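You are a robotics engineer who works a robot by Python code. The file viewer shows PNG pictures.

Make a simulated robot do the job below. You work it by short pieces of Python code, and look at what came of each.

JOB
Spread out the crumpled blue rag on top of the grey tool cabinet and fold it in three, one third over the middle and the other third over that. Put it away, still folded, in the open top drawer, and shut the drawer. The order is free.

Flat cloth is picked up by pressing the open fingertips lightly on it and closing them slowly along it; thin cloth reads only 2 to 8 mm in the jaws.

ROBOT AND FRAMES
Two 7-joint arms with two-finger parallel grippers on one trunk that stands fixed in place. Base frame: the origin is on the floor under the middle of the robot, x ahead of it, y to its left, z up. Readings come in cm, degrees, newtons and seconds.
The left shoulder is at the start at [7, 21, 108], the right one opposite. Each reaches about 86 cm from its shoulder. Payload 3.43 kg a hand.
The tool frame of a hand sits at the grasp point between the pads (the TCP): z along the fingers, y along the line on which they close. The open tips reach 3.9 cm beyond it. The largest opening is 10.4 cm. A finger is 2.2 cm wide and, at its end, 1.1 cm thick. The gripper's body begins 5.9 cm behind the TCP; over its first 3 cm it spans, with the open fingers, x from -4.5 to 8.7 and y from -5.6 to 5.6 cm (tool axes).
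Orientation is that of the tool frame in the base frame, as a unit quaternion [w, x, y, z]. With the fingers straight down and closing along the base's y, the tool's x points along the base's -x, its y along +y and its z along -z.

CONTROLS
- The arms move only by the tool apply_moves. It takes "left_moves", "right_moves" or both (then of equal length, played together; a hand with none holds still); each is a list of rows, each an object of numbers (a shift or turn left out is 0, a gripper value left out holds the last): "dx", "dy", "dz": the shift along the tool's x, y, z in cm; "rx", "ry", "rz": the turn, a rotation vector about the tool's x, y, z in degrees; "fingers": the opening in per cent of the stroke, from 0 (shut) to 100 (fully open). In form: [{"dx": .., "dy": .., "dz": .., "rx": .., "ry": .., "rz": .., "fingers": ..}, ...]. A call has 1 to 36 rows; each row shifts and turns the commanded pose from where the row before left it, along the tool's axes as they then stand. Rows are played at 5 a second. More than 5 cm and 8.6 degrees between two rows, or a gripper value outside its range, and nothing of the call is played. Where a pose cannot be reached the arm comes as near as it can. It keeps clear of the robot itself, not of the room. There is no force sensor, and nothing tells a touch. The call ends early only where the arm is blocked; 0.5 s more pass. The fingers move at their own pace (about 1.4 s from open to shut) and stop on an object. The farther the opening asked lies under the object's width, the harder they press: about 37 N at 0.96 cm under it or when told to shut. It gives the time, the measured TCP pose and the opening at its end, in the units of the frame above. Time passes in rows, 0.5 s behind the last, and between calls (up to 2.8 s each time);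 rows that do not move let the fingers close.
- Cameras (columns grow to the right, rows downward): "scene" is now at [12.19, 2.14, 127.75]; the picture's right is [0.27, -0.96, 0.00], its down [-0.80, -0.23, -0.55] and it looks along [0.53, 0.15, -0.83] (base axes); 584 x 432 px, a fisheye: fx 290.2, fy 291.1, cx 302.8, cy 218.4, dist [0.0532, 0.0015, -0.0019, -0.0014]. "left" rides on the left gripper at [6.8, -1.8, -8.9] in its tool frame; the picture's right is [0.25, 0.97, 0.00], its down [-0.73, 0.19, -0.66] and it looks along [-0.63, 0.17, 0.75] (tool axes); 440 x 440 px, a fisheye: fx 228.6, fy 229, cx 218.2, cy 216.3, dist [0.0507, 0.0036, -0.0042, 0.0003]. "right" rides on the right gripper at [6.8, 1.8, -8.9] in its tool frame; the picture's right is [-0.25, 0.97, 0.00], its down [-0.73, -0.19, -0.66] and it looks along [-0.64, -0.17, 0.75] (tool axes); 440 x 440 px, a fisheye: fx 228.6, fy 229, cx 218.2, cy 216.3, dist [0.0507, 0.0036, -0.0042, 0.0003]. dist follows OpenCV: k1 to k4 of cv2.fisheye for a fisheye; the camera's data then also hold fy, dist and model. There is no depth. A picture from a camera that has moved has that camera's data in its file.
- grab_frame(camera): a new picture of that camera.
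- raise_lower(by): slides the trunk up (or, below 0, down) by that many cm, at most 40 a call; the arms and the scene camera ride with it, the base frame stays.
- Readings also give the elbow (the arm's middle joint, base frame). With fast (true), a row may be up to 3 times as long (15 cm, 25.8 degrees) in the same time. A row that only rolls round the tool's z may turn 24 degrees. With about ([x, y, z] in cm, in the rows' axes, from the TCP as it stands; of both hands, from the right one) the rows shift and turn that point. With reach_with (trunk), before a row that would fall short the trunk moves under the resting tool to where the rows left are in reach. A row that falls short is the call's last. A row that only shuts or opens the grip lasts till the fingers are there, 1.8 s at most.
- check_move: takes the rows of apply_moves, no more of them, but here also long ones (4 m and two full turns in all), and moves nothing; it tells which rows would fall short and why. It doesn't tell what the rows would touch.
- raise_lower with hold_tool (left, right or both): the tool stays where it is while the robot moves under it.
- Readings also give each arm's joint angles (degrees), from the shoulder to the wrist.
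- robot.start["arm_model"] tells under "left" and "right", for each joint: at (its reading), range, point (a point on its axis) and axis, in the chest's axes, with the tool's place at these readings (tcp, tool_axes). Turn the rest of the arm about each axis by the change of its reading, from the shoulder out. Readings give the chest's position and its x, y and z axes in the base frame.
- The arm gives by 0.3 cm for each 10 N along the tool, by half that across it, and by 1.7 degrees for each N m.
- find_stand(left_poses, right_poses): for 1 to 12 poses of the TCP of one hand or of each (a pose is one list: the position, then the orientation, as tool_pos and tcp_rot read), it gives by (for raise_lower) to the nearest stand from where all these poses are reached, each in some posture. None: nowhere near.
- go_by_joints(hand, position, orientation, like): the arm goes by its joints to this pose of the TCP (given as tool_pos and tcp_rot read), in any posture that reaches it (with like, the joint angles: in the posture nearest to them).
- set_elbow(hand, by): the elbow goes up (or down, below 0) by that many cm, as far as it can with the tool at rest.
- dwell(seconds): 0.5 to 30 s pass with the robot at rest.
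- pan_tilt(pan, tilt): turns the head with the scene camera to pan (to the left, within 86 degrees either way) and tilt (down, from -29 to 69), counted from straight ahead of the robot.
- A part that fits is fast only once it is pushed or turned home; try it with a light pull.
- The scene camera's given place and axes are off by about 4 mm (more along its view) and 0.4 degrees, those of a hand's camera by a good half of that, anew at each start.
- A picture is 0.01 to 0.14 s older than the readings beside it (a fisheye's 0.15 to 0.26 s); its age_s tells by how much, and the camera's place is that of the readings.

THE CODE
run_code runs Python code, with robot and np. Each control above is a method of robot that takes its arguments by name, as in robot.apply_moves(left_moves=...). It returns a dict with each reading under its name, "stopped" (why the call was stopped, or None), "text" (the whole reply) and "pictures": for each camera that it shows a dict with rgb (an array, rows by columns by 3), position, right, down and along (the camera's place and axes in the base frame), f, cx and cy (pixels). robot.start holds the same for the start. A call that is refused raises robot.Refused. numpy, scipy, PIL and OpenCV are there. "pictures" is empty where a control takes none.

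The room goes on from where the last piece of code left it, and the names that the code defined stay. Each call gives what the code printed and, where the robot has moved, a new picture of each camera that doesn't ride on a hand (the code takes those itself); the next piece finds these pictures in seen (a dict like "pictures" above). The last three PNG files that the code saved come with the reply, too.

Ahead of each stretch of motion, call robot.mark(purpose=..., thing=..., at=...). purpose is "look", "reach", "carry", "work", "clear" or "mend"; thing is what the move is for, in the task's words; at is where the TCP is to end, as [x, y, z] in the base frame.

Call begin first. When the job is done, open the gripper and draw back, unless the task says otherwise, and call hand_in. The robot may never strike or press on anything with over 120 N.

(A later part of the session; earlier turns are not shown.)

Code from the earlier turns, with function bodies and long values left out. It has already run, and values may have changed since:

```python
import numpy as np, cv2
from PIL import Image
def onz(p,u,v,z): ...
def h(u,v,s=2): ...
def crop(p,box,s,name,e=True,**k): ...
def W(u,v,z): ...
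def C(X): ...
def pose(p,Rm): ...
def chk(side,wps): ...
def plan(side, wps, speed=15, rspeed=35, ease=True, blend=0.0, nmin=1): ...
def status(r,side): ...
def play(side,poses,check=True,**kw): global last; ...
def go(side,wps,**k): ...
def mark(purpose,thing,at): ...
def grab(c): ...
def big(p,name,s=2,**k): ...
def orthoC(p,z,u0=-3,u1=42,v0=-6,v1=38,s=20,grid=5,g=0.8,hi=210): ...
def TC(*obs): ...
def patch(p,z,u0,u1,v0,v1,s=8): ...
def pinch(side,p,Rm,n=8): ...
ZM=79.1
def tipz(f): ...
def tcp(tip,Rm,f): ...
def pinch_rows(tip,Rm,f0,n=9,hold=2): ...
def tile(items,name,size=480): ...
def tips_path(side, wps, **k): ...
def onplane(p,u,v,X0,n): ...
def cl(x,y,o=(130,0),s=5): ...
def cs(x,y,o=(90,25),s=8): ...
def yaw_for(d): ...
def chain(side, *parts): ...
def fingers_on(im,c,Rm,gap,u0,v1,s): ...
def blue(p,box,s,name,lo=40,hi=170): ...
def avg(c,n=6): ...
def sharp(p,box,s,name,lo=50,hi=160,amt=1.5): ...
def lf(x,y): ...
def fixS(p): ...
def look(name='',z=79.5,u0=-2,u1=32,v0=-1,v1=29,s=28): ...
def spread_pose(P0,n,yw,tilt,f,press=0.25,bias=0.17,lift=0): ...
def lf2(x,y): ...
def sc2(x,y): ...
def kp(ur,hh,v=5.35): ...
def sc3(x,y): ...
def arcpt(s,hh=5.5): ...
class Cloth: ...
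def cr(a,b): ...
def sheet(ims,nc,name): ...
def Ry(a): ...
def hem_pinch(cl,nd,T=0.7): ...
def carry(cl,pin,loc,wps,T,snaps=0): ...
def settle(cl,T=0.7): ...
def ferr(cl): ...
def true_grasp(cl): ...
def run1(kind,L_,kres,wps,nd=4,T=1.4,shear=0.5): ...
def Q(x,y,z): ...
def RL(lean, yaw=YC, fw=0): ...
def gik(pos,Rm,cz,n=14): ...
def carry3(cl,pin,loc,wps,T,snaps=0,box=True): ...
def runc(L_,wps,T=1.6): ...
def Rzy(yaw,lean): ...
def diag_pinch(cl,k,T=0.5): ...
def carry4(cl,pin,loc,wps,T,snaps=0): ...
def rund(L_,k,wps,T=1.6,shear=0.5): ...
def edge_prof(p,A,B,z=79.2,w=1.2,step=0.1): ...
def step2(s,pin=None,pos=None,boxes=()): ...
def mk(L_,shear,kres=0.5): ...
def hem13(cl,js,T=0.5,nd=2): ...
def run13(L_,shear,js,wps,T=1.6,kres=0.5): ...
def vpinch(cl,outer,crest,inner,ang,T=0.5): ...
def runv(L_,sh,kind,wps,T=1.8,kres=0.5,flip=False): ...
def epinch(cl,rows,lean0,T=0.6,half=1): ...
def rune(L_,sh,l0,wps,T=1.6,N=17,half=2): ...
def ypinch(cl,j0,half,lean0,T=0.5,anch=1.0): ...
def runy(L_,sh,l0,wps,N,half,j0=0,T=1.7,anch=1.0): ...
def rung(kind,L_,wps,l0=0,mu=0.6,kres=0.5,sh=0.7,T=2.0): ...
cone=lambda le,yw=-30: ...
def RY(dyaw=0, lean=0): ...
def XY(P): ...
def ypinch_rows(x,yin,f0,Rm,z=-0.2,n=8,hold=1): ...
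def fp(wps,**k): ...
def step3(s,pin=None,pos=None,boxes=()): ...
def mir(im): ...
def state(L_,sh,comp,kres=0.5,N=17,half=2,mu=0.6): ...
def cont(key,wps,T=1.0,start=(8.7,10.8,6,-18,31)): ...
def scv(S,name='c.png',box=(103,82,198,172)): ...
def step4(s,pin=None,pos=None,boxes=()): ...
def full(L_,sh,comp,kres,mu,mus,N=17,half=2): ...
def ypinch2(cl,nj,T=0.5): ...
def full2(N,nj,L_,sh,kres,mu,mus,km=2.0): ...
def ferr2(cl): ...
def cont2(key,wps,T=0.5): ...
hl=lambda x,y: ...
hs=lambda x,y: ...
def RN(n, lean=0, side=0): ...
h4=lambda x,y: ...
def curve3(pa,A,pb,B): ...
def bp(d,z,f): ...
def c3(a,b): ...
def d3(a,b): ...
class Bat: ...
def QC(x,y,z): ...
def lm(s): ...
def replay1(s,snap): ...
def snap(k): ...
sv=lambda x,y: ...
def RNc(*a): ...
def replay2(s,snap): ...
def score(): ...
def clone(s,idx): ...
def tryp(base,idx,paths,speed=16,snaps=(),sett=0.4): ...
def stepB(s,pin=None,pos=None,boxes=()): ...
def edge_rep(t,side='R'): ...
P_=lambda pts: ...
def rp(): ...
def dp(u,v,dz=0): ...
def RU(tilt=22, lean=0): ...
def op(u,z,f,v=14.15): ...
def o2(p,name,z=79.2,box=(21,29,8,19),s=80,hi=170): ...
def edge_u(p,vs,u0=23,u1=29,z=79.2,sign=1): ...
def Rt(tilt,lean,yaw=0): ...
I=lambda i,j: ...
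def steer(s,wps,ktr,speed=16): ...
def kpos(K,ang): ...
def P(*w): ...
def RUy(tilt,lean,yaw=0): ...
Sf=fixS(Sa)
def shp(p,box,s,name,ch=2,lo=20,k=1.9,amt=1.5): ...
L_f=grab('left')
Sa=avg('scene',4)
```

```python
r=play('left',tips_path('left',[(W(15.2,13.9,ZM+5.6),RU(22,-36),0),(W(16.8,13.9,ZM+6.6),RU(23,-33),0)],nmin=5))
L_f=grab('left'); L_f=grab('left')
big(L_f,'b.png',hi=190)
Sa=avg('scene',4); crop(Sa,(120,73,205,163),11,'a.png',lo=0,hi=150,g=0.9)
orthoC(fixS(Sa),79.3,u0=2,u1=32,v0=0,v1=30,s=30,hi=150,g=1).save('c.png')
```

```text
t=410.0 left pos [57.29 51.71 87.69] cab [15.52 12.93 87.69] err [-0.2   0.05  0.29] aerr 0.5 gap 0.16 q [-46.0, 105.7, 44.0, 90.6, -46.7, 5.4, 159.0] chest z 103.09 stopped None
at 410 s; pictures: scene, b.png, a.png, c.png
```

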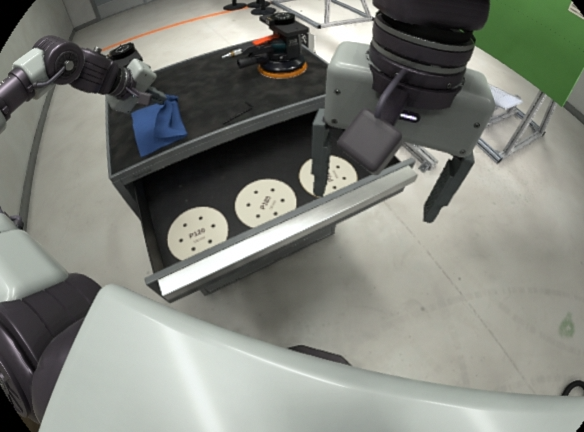

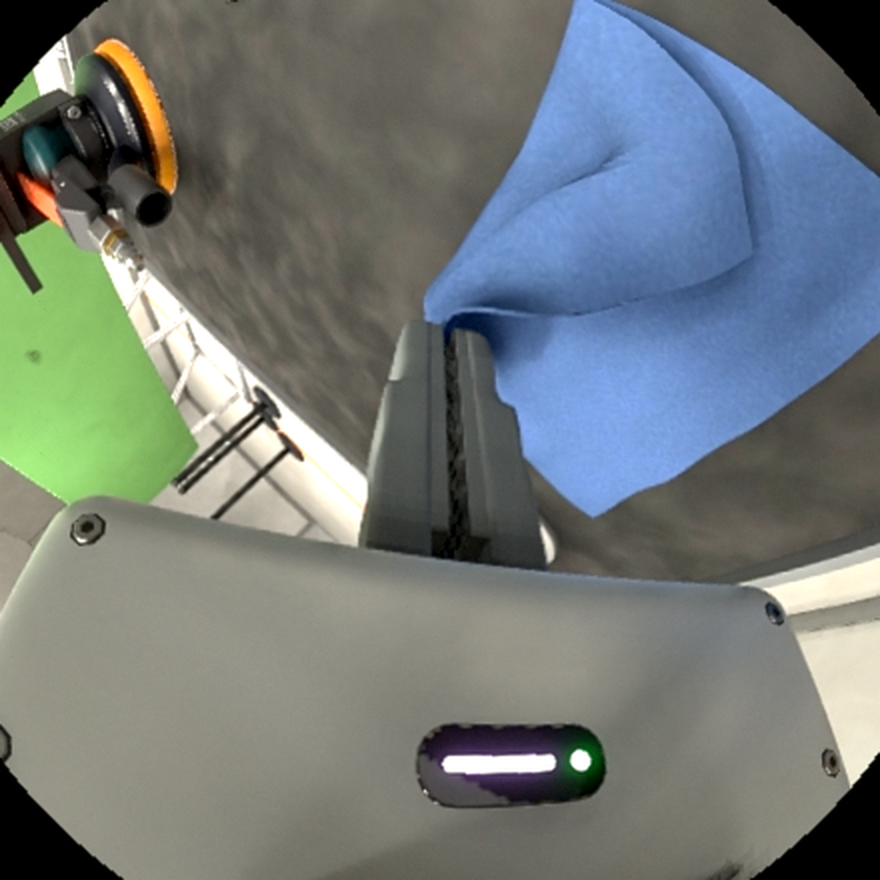

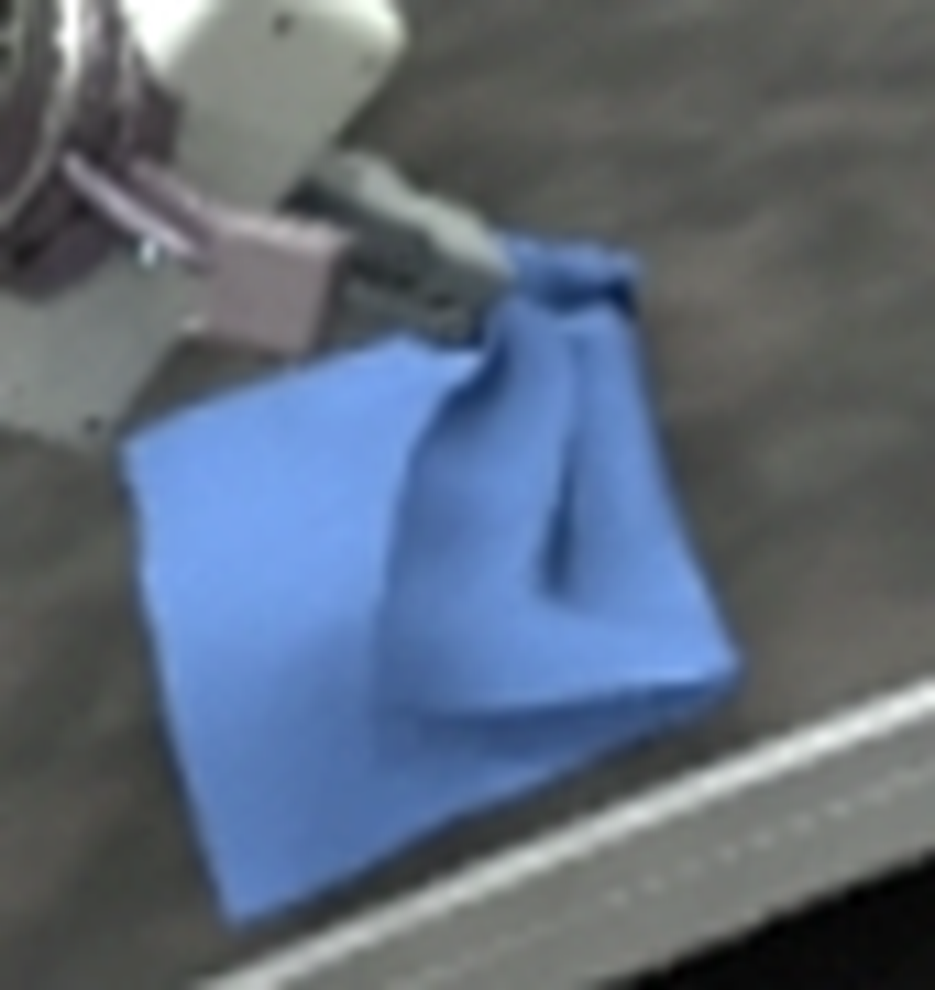

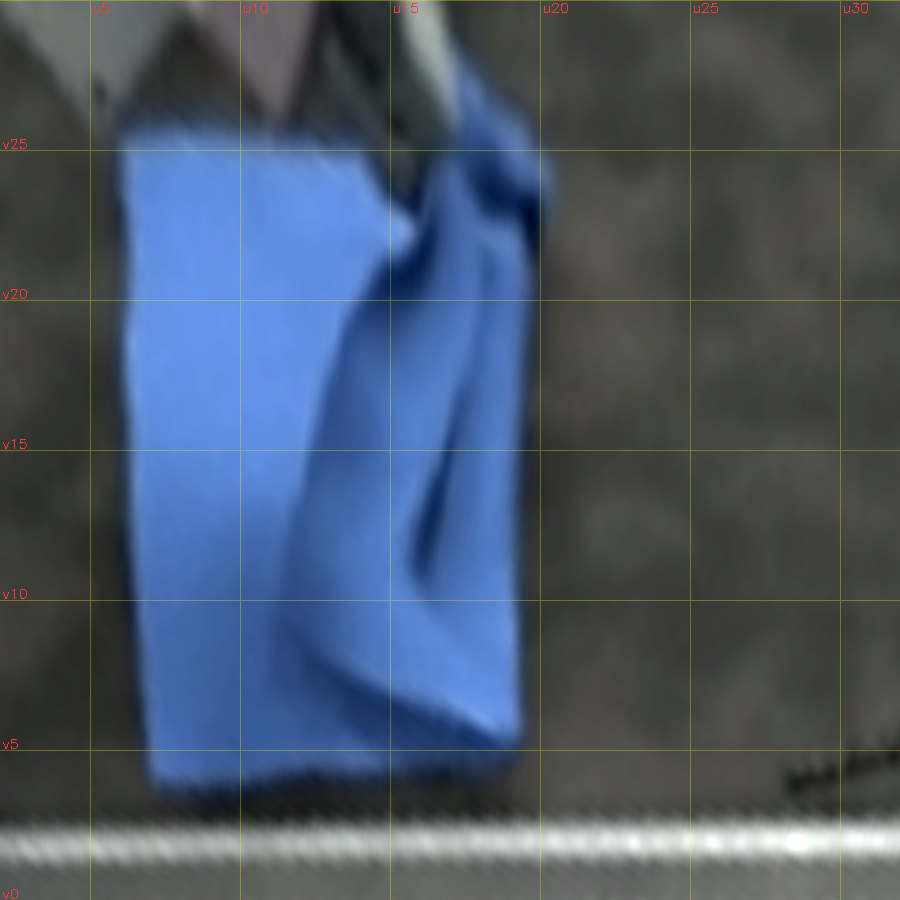

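```python
mark('mend','blue rag',tcp(W(22.6,13.9,ZM+6.8),RU(24,-18),0))
r=play('left',tips_path('left',[(W(19.5,13.9,ZM+7.9),RU(24,-26),0),(W(22.6,13.9,ZM+6.8),RU(24,-18),0)],nmin=6))
L_f=grab('left'); L_f=grab('left')
big(L_f,'b.png',hi=190)
Sa=avg('scene',4); crop(Sa,(125,73,210,163),11,'a.png',lo=0,hi=150,g=0.9)
orthoC(fixS(Sa),79.3,u0=2,u1=32,v0=0,v1=30,s=30,hi=150,g=1).save('c.png')
```

```text
t=411.7 left pos [61.61 47.08 88.08] cab [21.85 12.79 88.08] err [-0.24 -0.06  0.26] aerr 0.6 gap 0.16 q [-51.3, 124.9, 43.0, 85.5, -53.0, 3.5, 167.9] chest z 103.09 stopped None
at 412 s; pictures: scene, b.png, a.png, c.png
```

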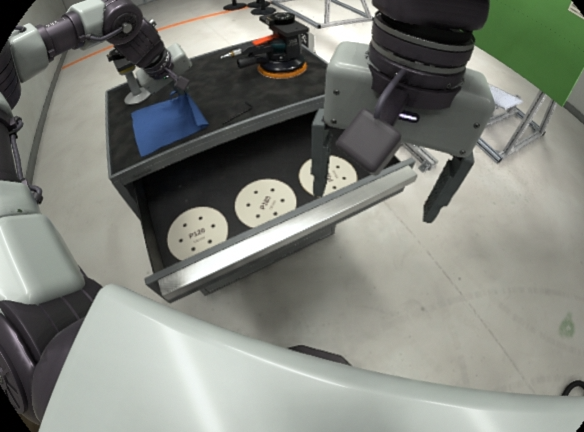

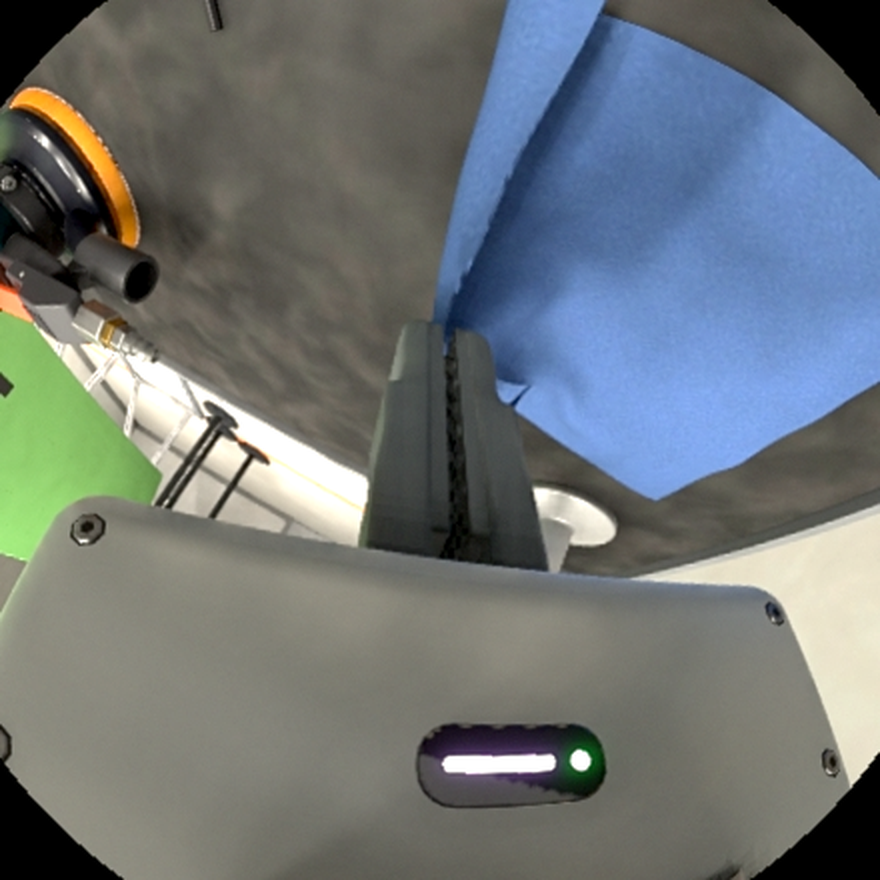

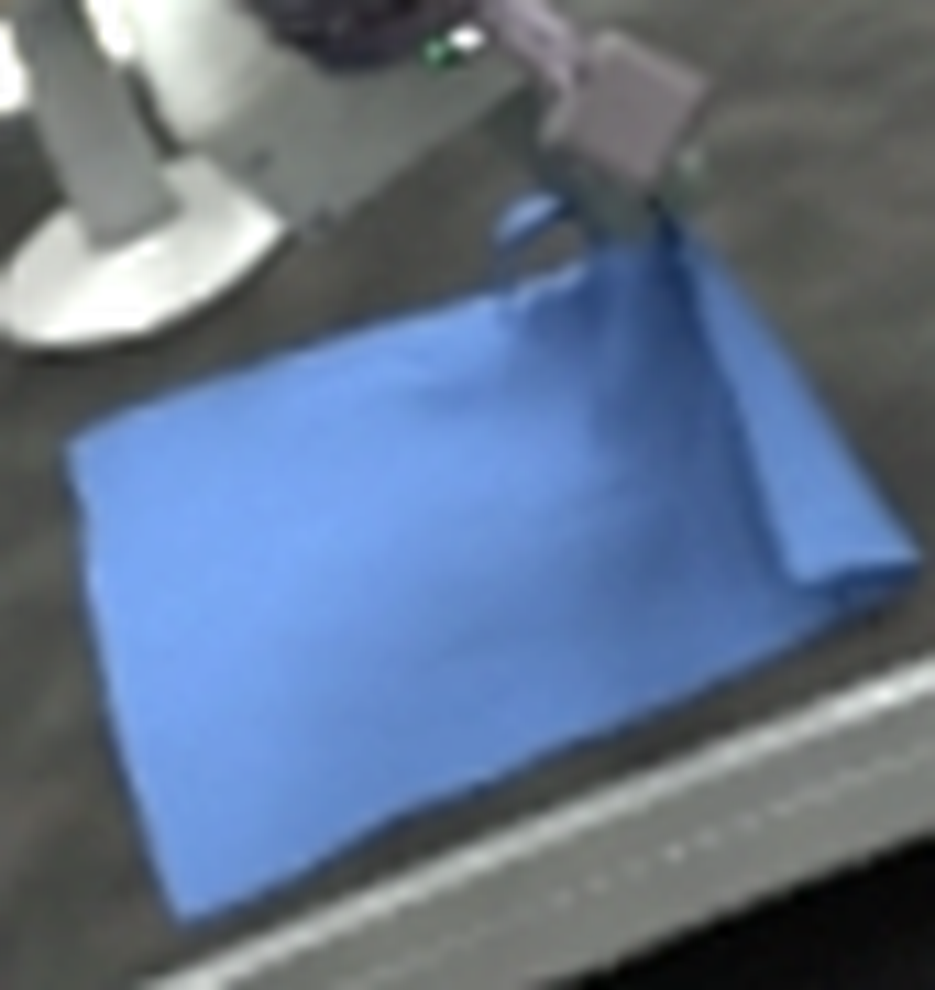

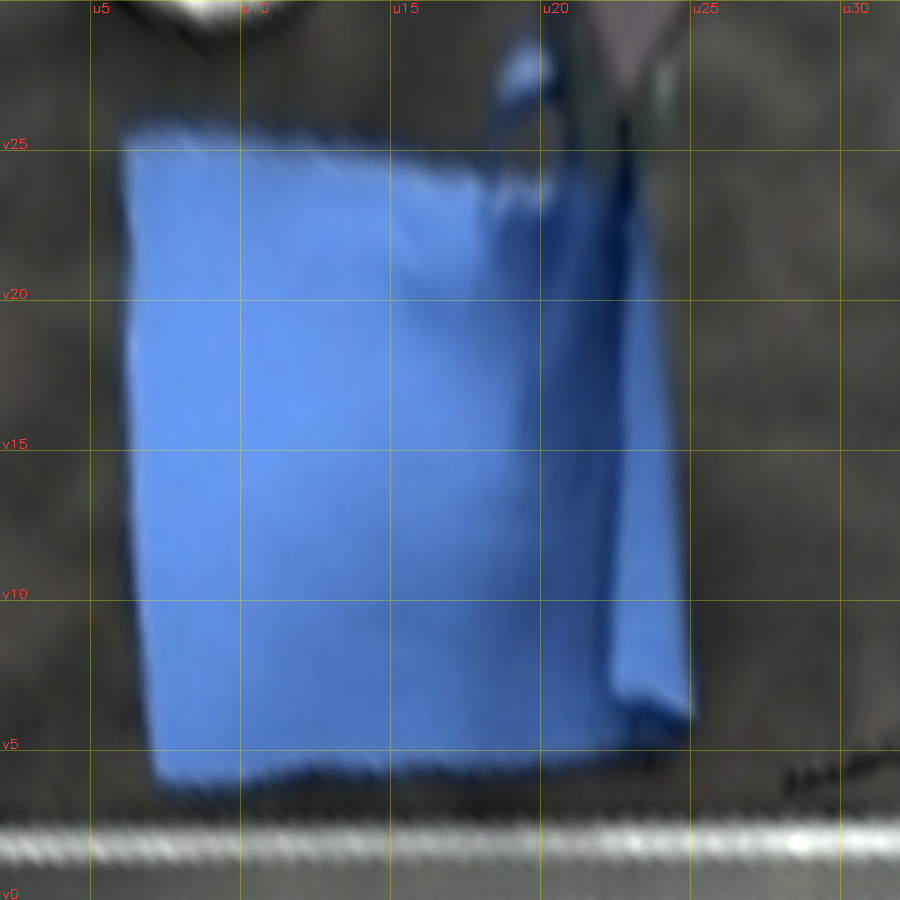

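```python
Sa=avg('scene',10); Sf=fixS(Sa); L_f=avg('left',6)
crop(Sa,(160,84,196,116),26,'a.png',lo=0,hi=150,g=0.9)
crop(L_f,(235,170,295,230),15,'b.png',lo=0,hi=190,g=0.9)
print(TC((L_f,*h(527,385)),(Sf,170.3,98.8)), C(onz(L_f,*h(527,385),79.4)).round(1), C(onz(L_f,*h(513,405),79.2)).round(1))
```

```text
(array([18.7 , 17.88, 82.49]), [0.4, 0.4]) [18.3 21.5 79.4] [18.1 23.9 79.2]
at 412 s; pictures: a.png, b.png
```

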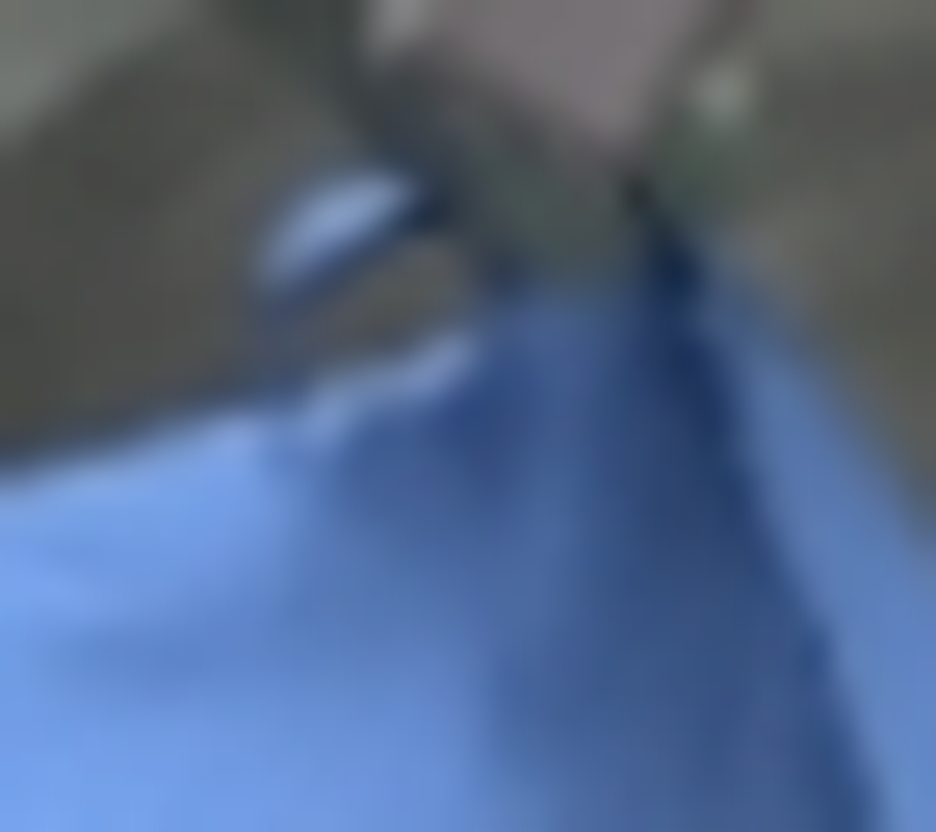

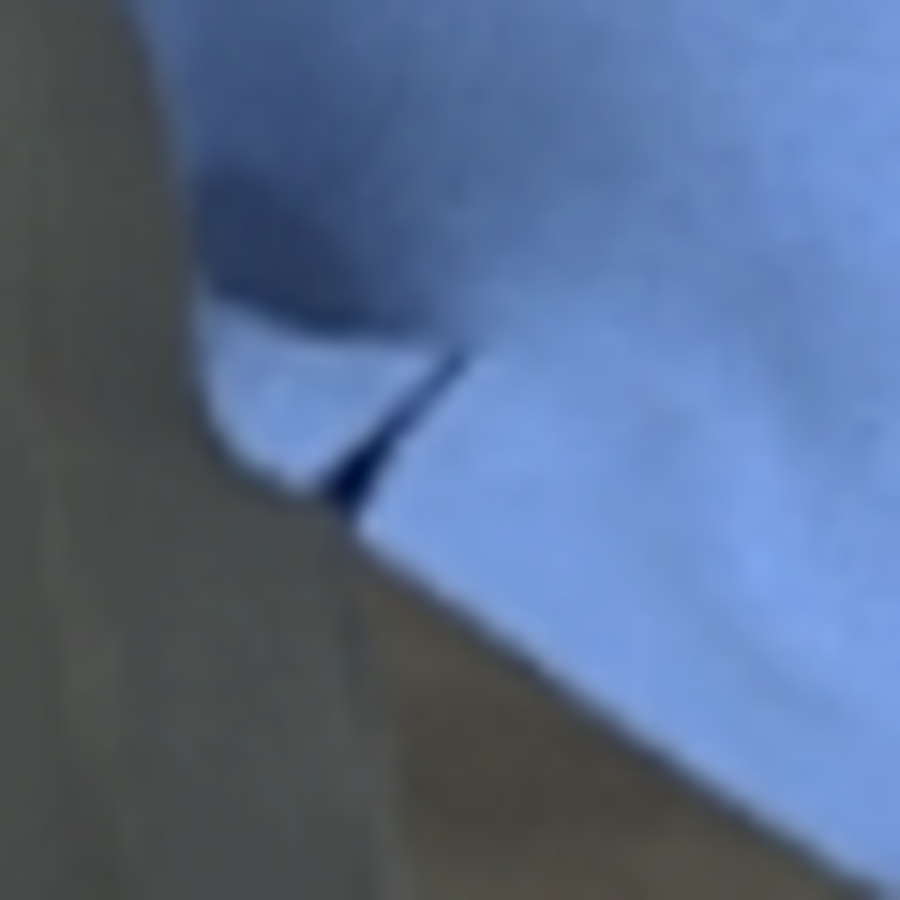

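```python
r=play('left',tips_path('left',[(W(22.3,13.6,ZM+9.3),RU(24,-14),0)],nmin=5))
L_f=grab('left'); L_f=grab('left')
big(L_f,'b.png',hi=190)
Sa=avg('scene',6); crop(Sa,(125,68,210,158),11,'a.png',lo=0,hi=150,g=0.9)
crop(L_f,(215,140,295,220),11,'c.png',lo=0,hi=190,g=0.9)
```

```text
t=413.6 left pos [61.3  46.96 90.57] cab [21.72 12.48 90.57] err [-0.22 -0.09  0.21] aerr 0.6 gap 0.16 q [-48.5, 128.5, 42.2, 83.5, -58.2, 6.5, 167.4] chest z 103.09 stopped None
at 414 s; pictures: scene, b.png, a.png, c.png
```

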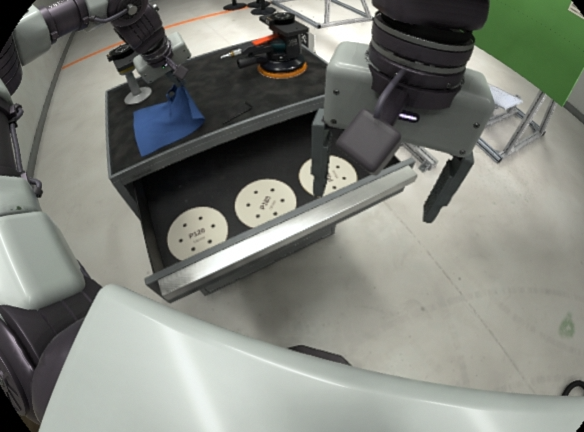

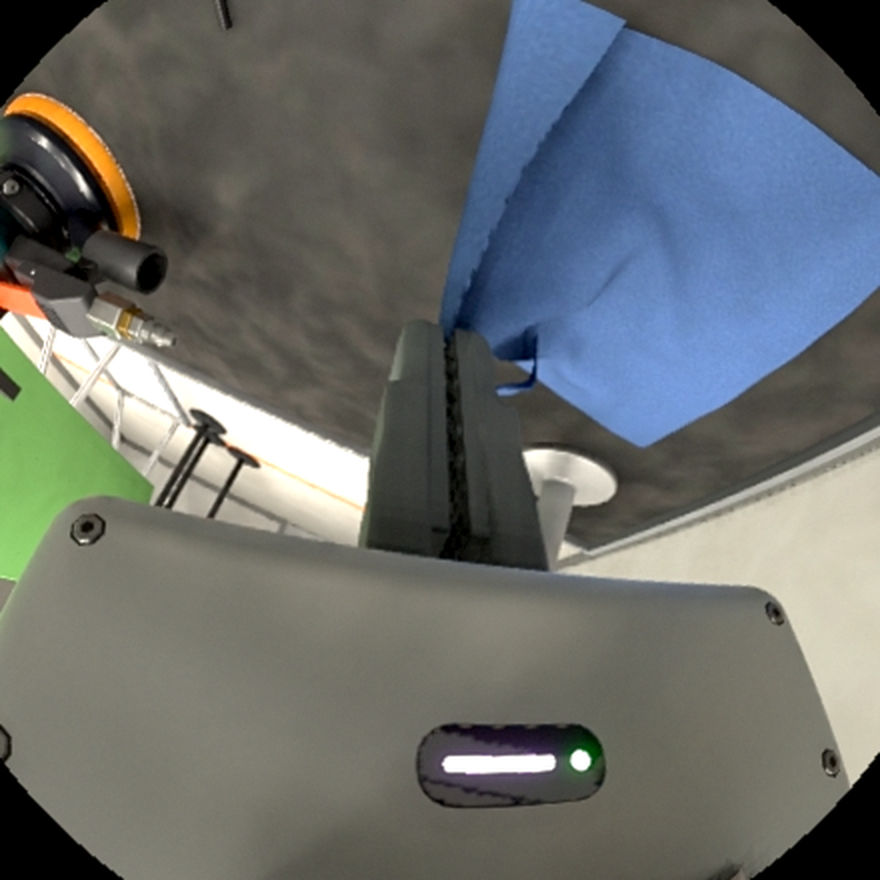

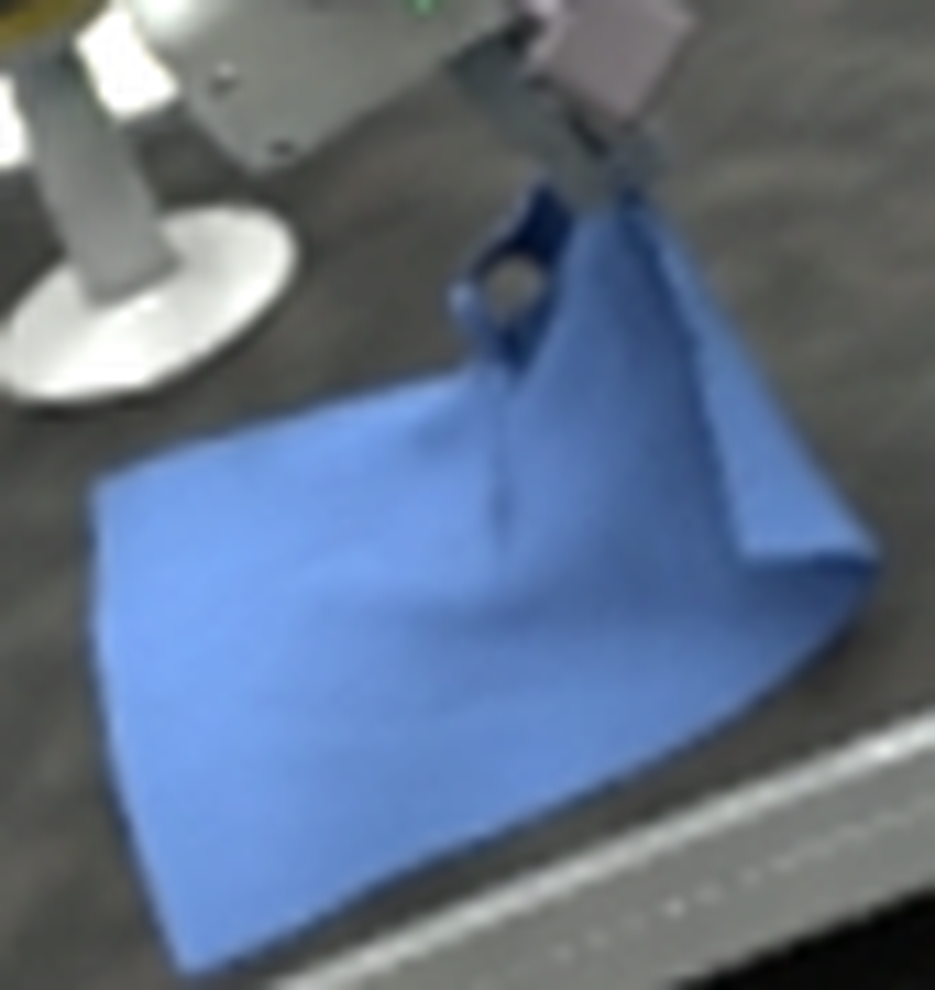

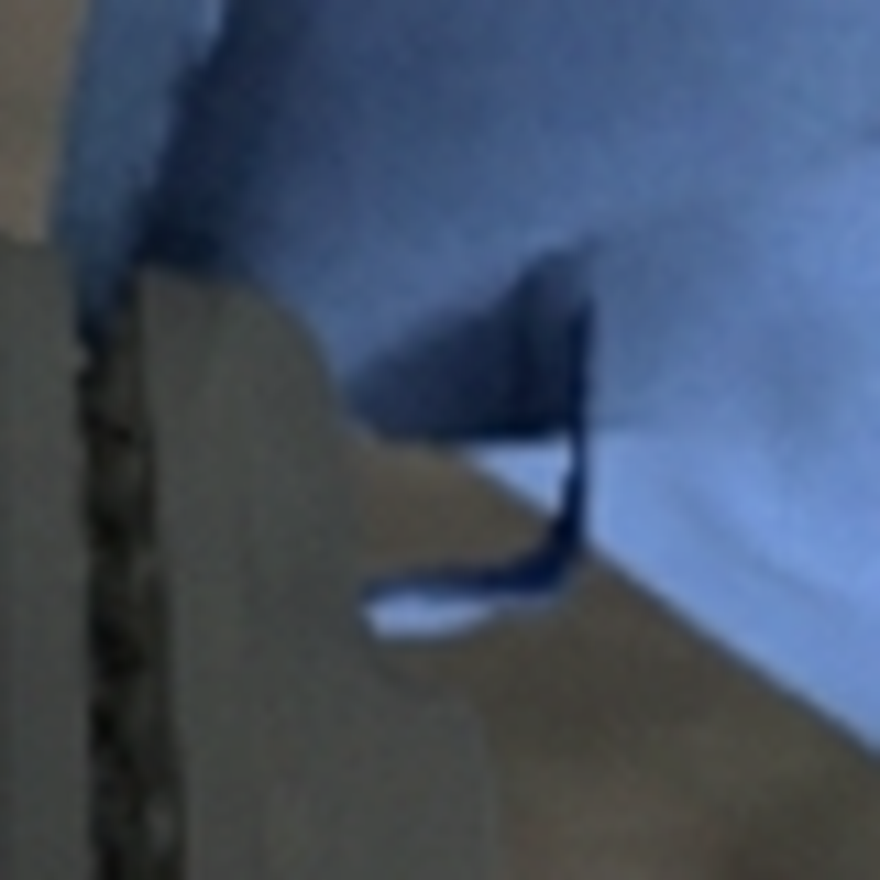

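```python
Sa=avg('scene',10); Sf=fixS(Sa); L_f=avg('left',8)
orthoC(Sf,79.3,u0=2,u1=32,v0=0,v1=34,s=26,hi=150,g=1).save('c.png')
shp(L_f,(235,135,335,225),10,'b.png',k=1.3,lo=10,amt=2.0)
shp(Sa,(155,78,200,128),19,'a.png',k=1.5)
print(TC((L_f,*h(536,333)),(Sf,125+503/11-0.5,68+372/11-0.5)))
print(TC((L_f,*h(533,385)),(Sf,125+452/11-0.5,68+297/11-0.5)))
print(TC((L_f,*h(626,20)),(Sf,125+742/11-0.5,68+555/11-0.5)))
print(C(onz(L_f,*h(644,447),79.2)).round(1))
```

```text
(array([18.45, 17.86, 81.91]), [0.34, 0.34])
(array([17.73, 19.09, 83.71]), [0.19, 0.19])
(array([21.68,  4.5 , 83.54]), [0.05, 0.05])
[ 7.6 25.3 79.2]
at 414 s; pictures: c.png, b.png, a.png
```

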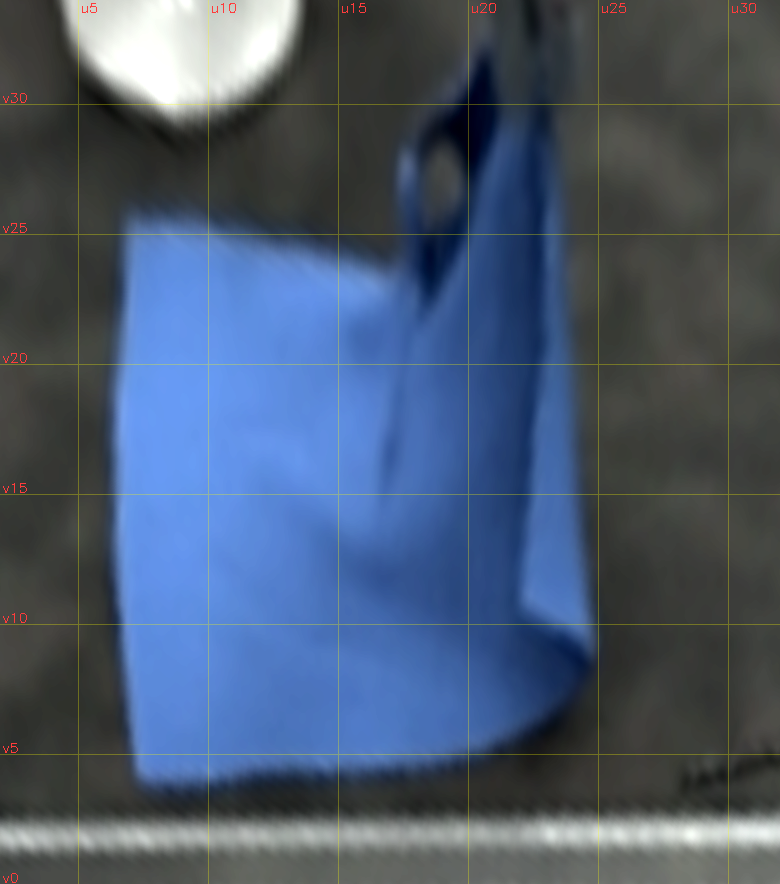

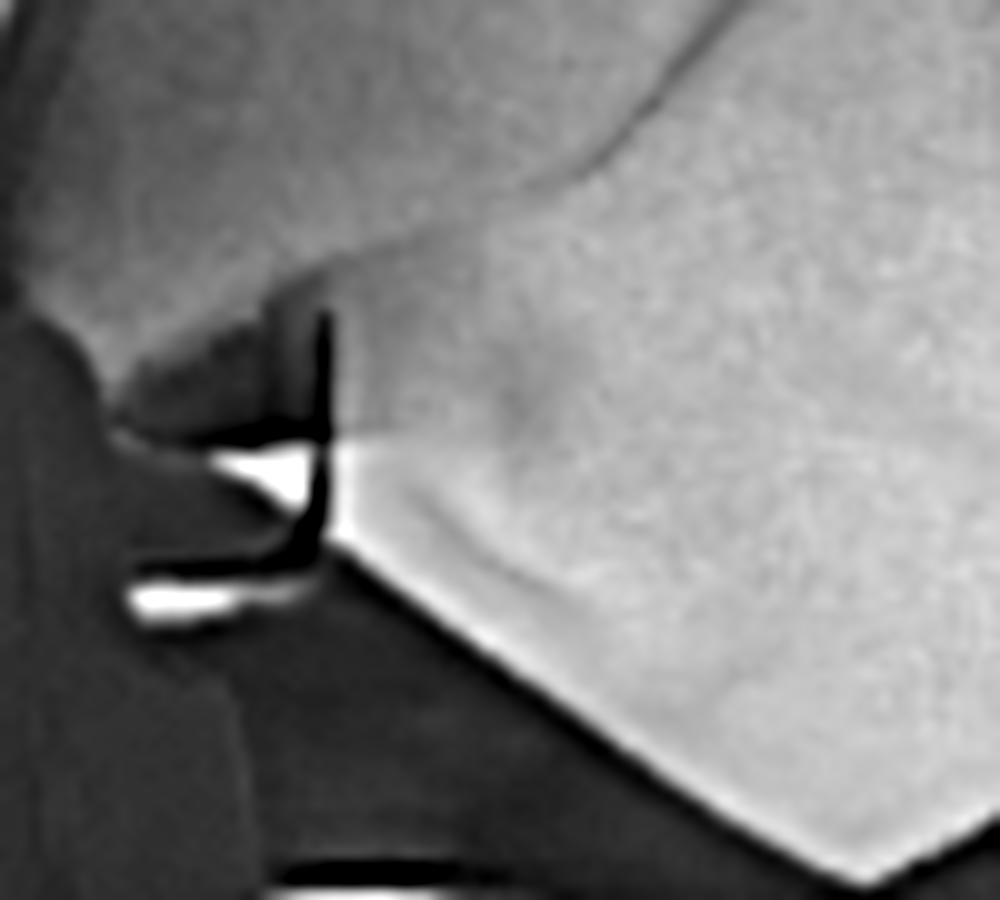

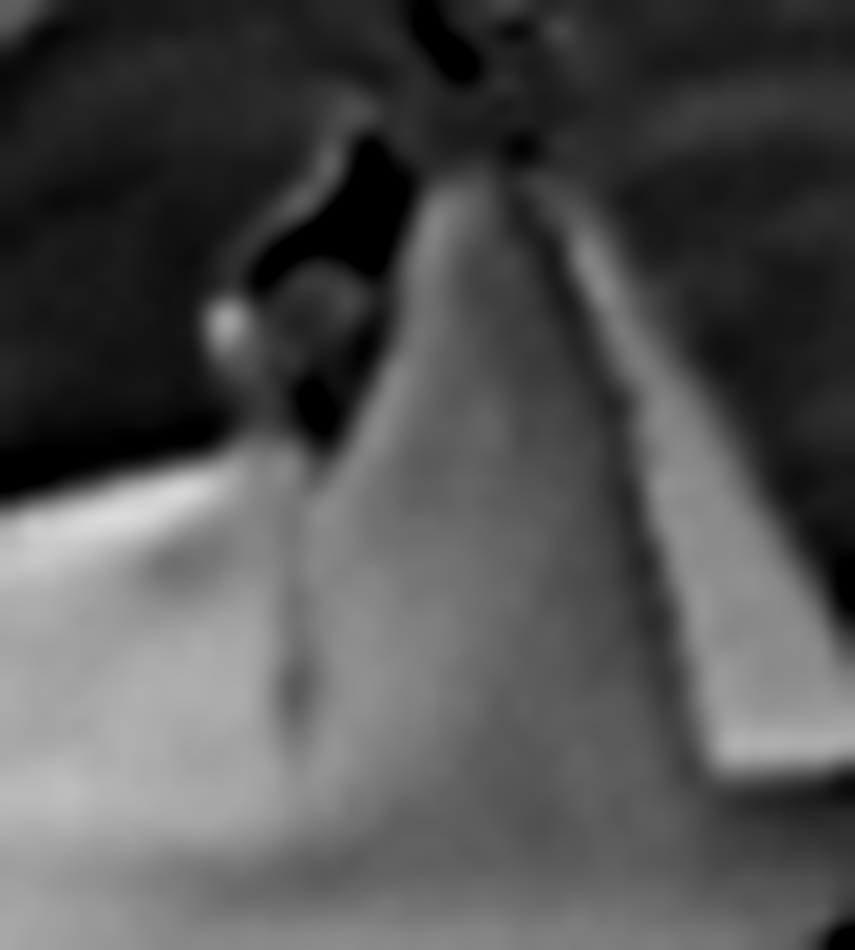

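```python
mark('work','blue rag',tcp(W(13.9,13.9,ZM+1.3),RU(20,-40),0))
r=play('left',tips_path('left',[(W(19.8,13.7,ZM+7.9),RU(16,-34),0)],nmin=5))
L_f=grab('left'); L_f=avg('left',3)
big(L_f,'b.png',hi=190)
Sa=avg('scene',6); crop(Sa,(125,68,210,158),11,'a.png',lo=0,hi=150,g=0.9)
shp(L_f,(215,125,315,215),10,'c.png',k=1.3,lo=10,amt=2.0)
```

```text
t=415.6 left pos [59.44 49.47 88.9 ] cab [18.63 12.9  88.9 ] err [-0.13 -0.14  0.14] aerr 0.4 gap 0.16 q [-48.9, 112.3, 44.8, 82.9, -46.3, 16.9, 160.0] chest z 103.09 stopped None
at 416 s; pictures: scene, b.png, a.png, c.png
```

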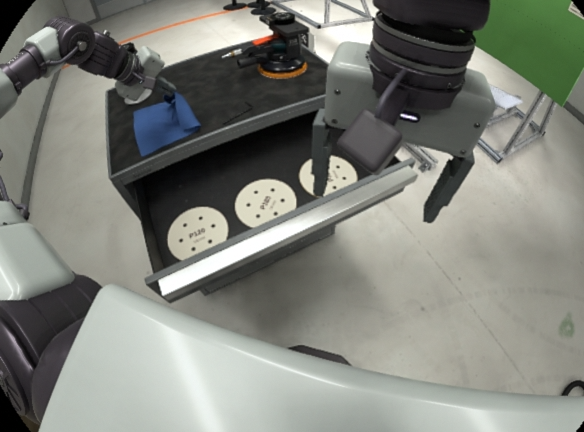

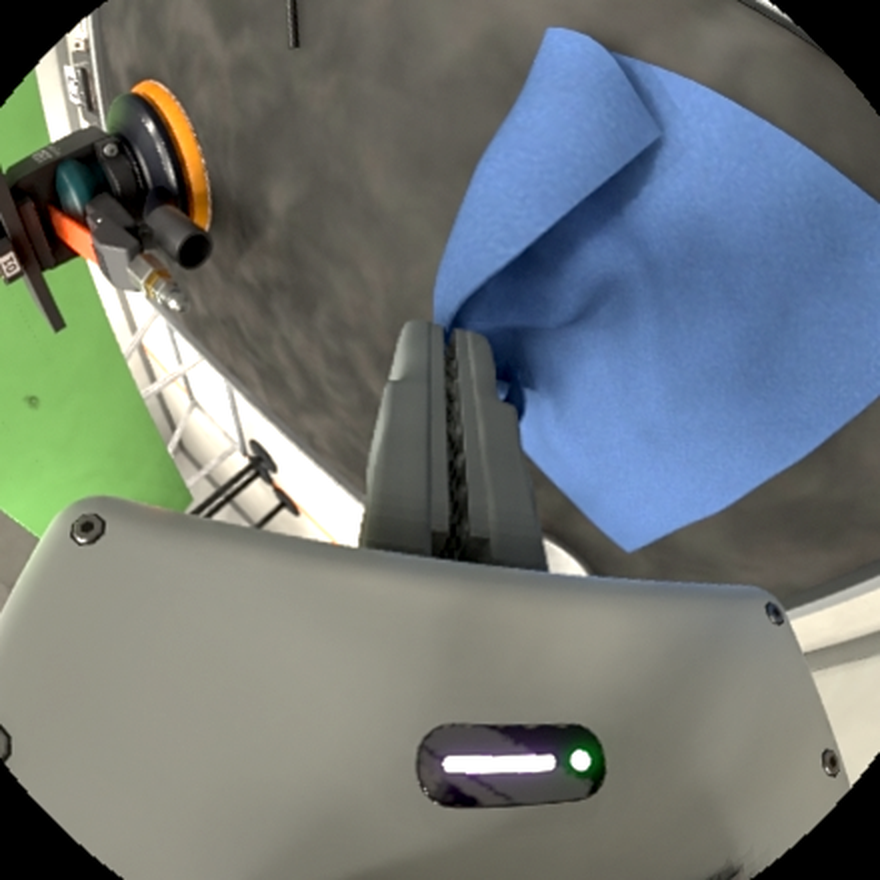

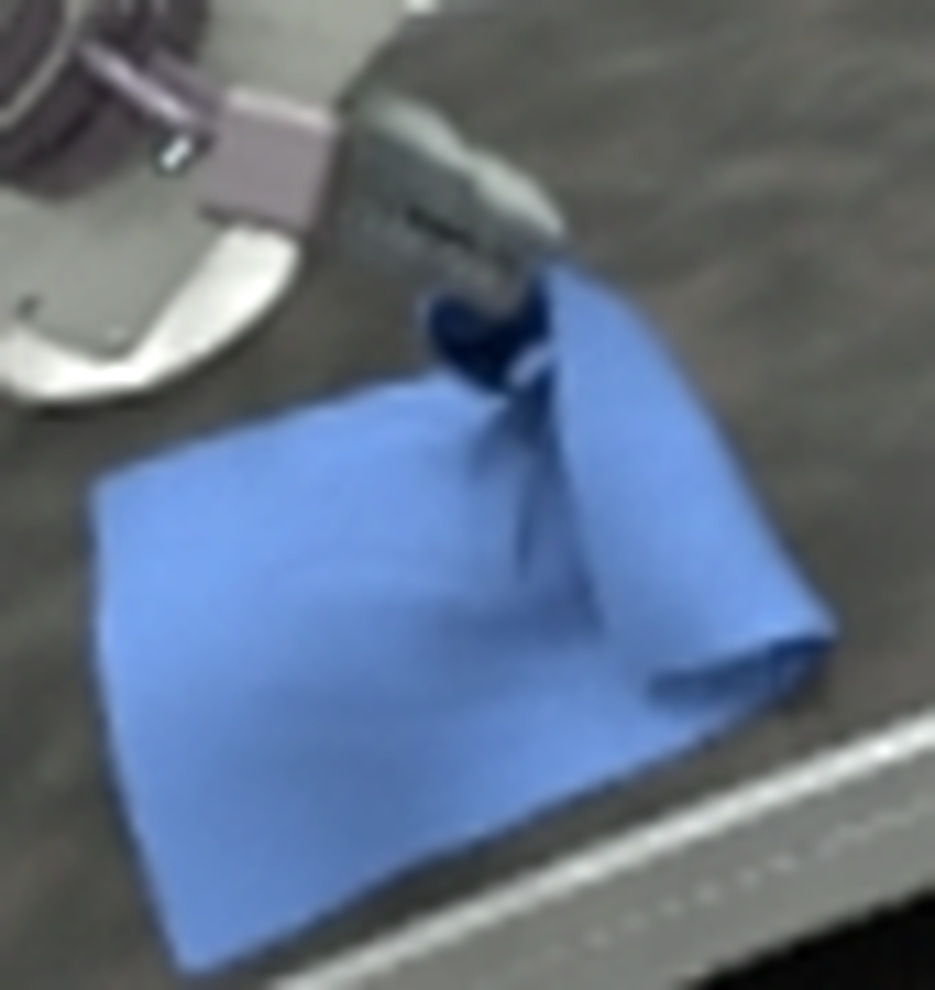

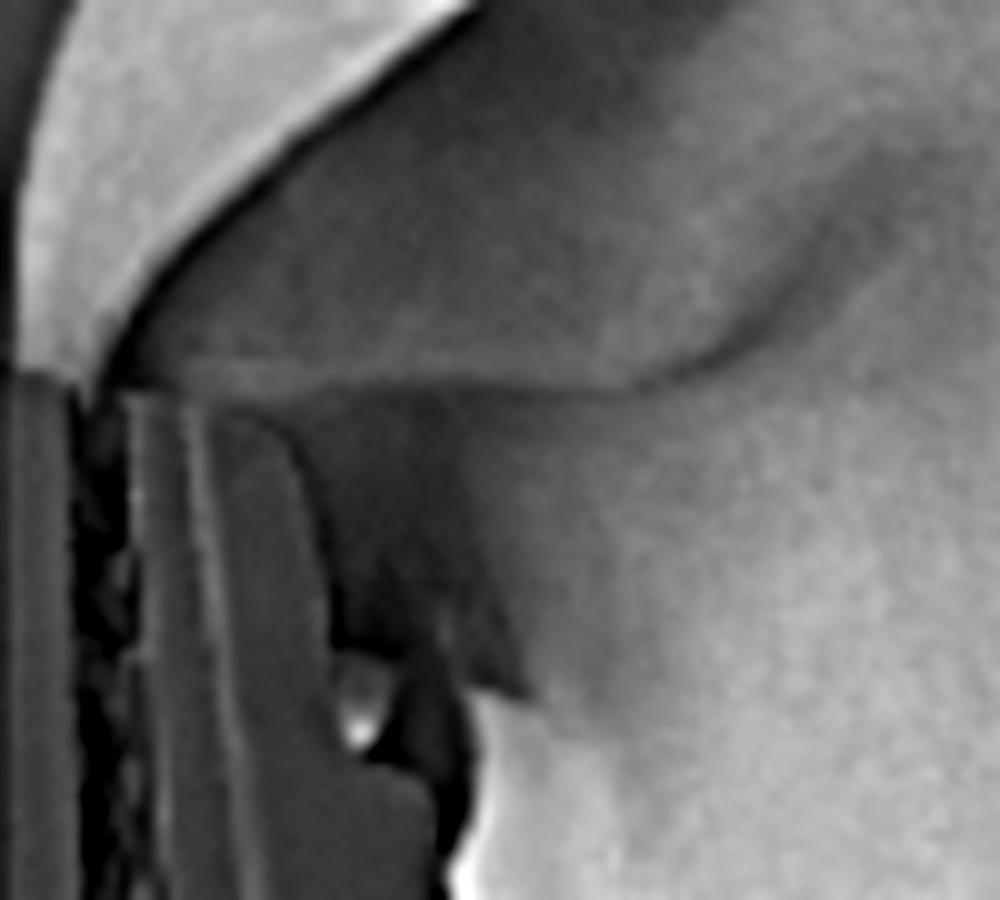

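```python
mark('mend','blue rag',tcp(W(23.8,14.3,ZM+3.2),RU(24,-15),0))
r=play('left',tips_path('left',[(W(22.8,14.0,ZM+6.2),RU(22,-22),0),(W(24.3,14.1,ZM+3.4),RU(24,-12),0)],nmin=7))
L_f=grab('left'); L_f=avg('left',3)
big(L_f,'b.png',hi=190)
Sa=avg('scene',6); crop(Sa,(130,73,215,158),11,'a.png',lo=0,hi=150,g=0.9)
orthoC(fixS(Sa),79.3,u0=2,u1=32,v0=0,v1=30,s=30,hi=150,g=1).save('c.png')
```

```text
t=417.5 left pos [63.26 45.98 84.57] cab [23.79 13.2  84.57] err [-0.06  0.06  0.1 ] aerr 0.5 gap 0.16 q [-57.3, 131.9, 41.2, 81.1, -51.9, 3.5, 169.4] chest z 103.09 stopped None
at 417 s; pictures: scene, b.png, a.png, c.png
```

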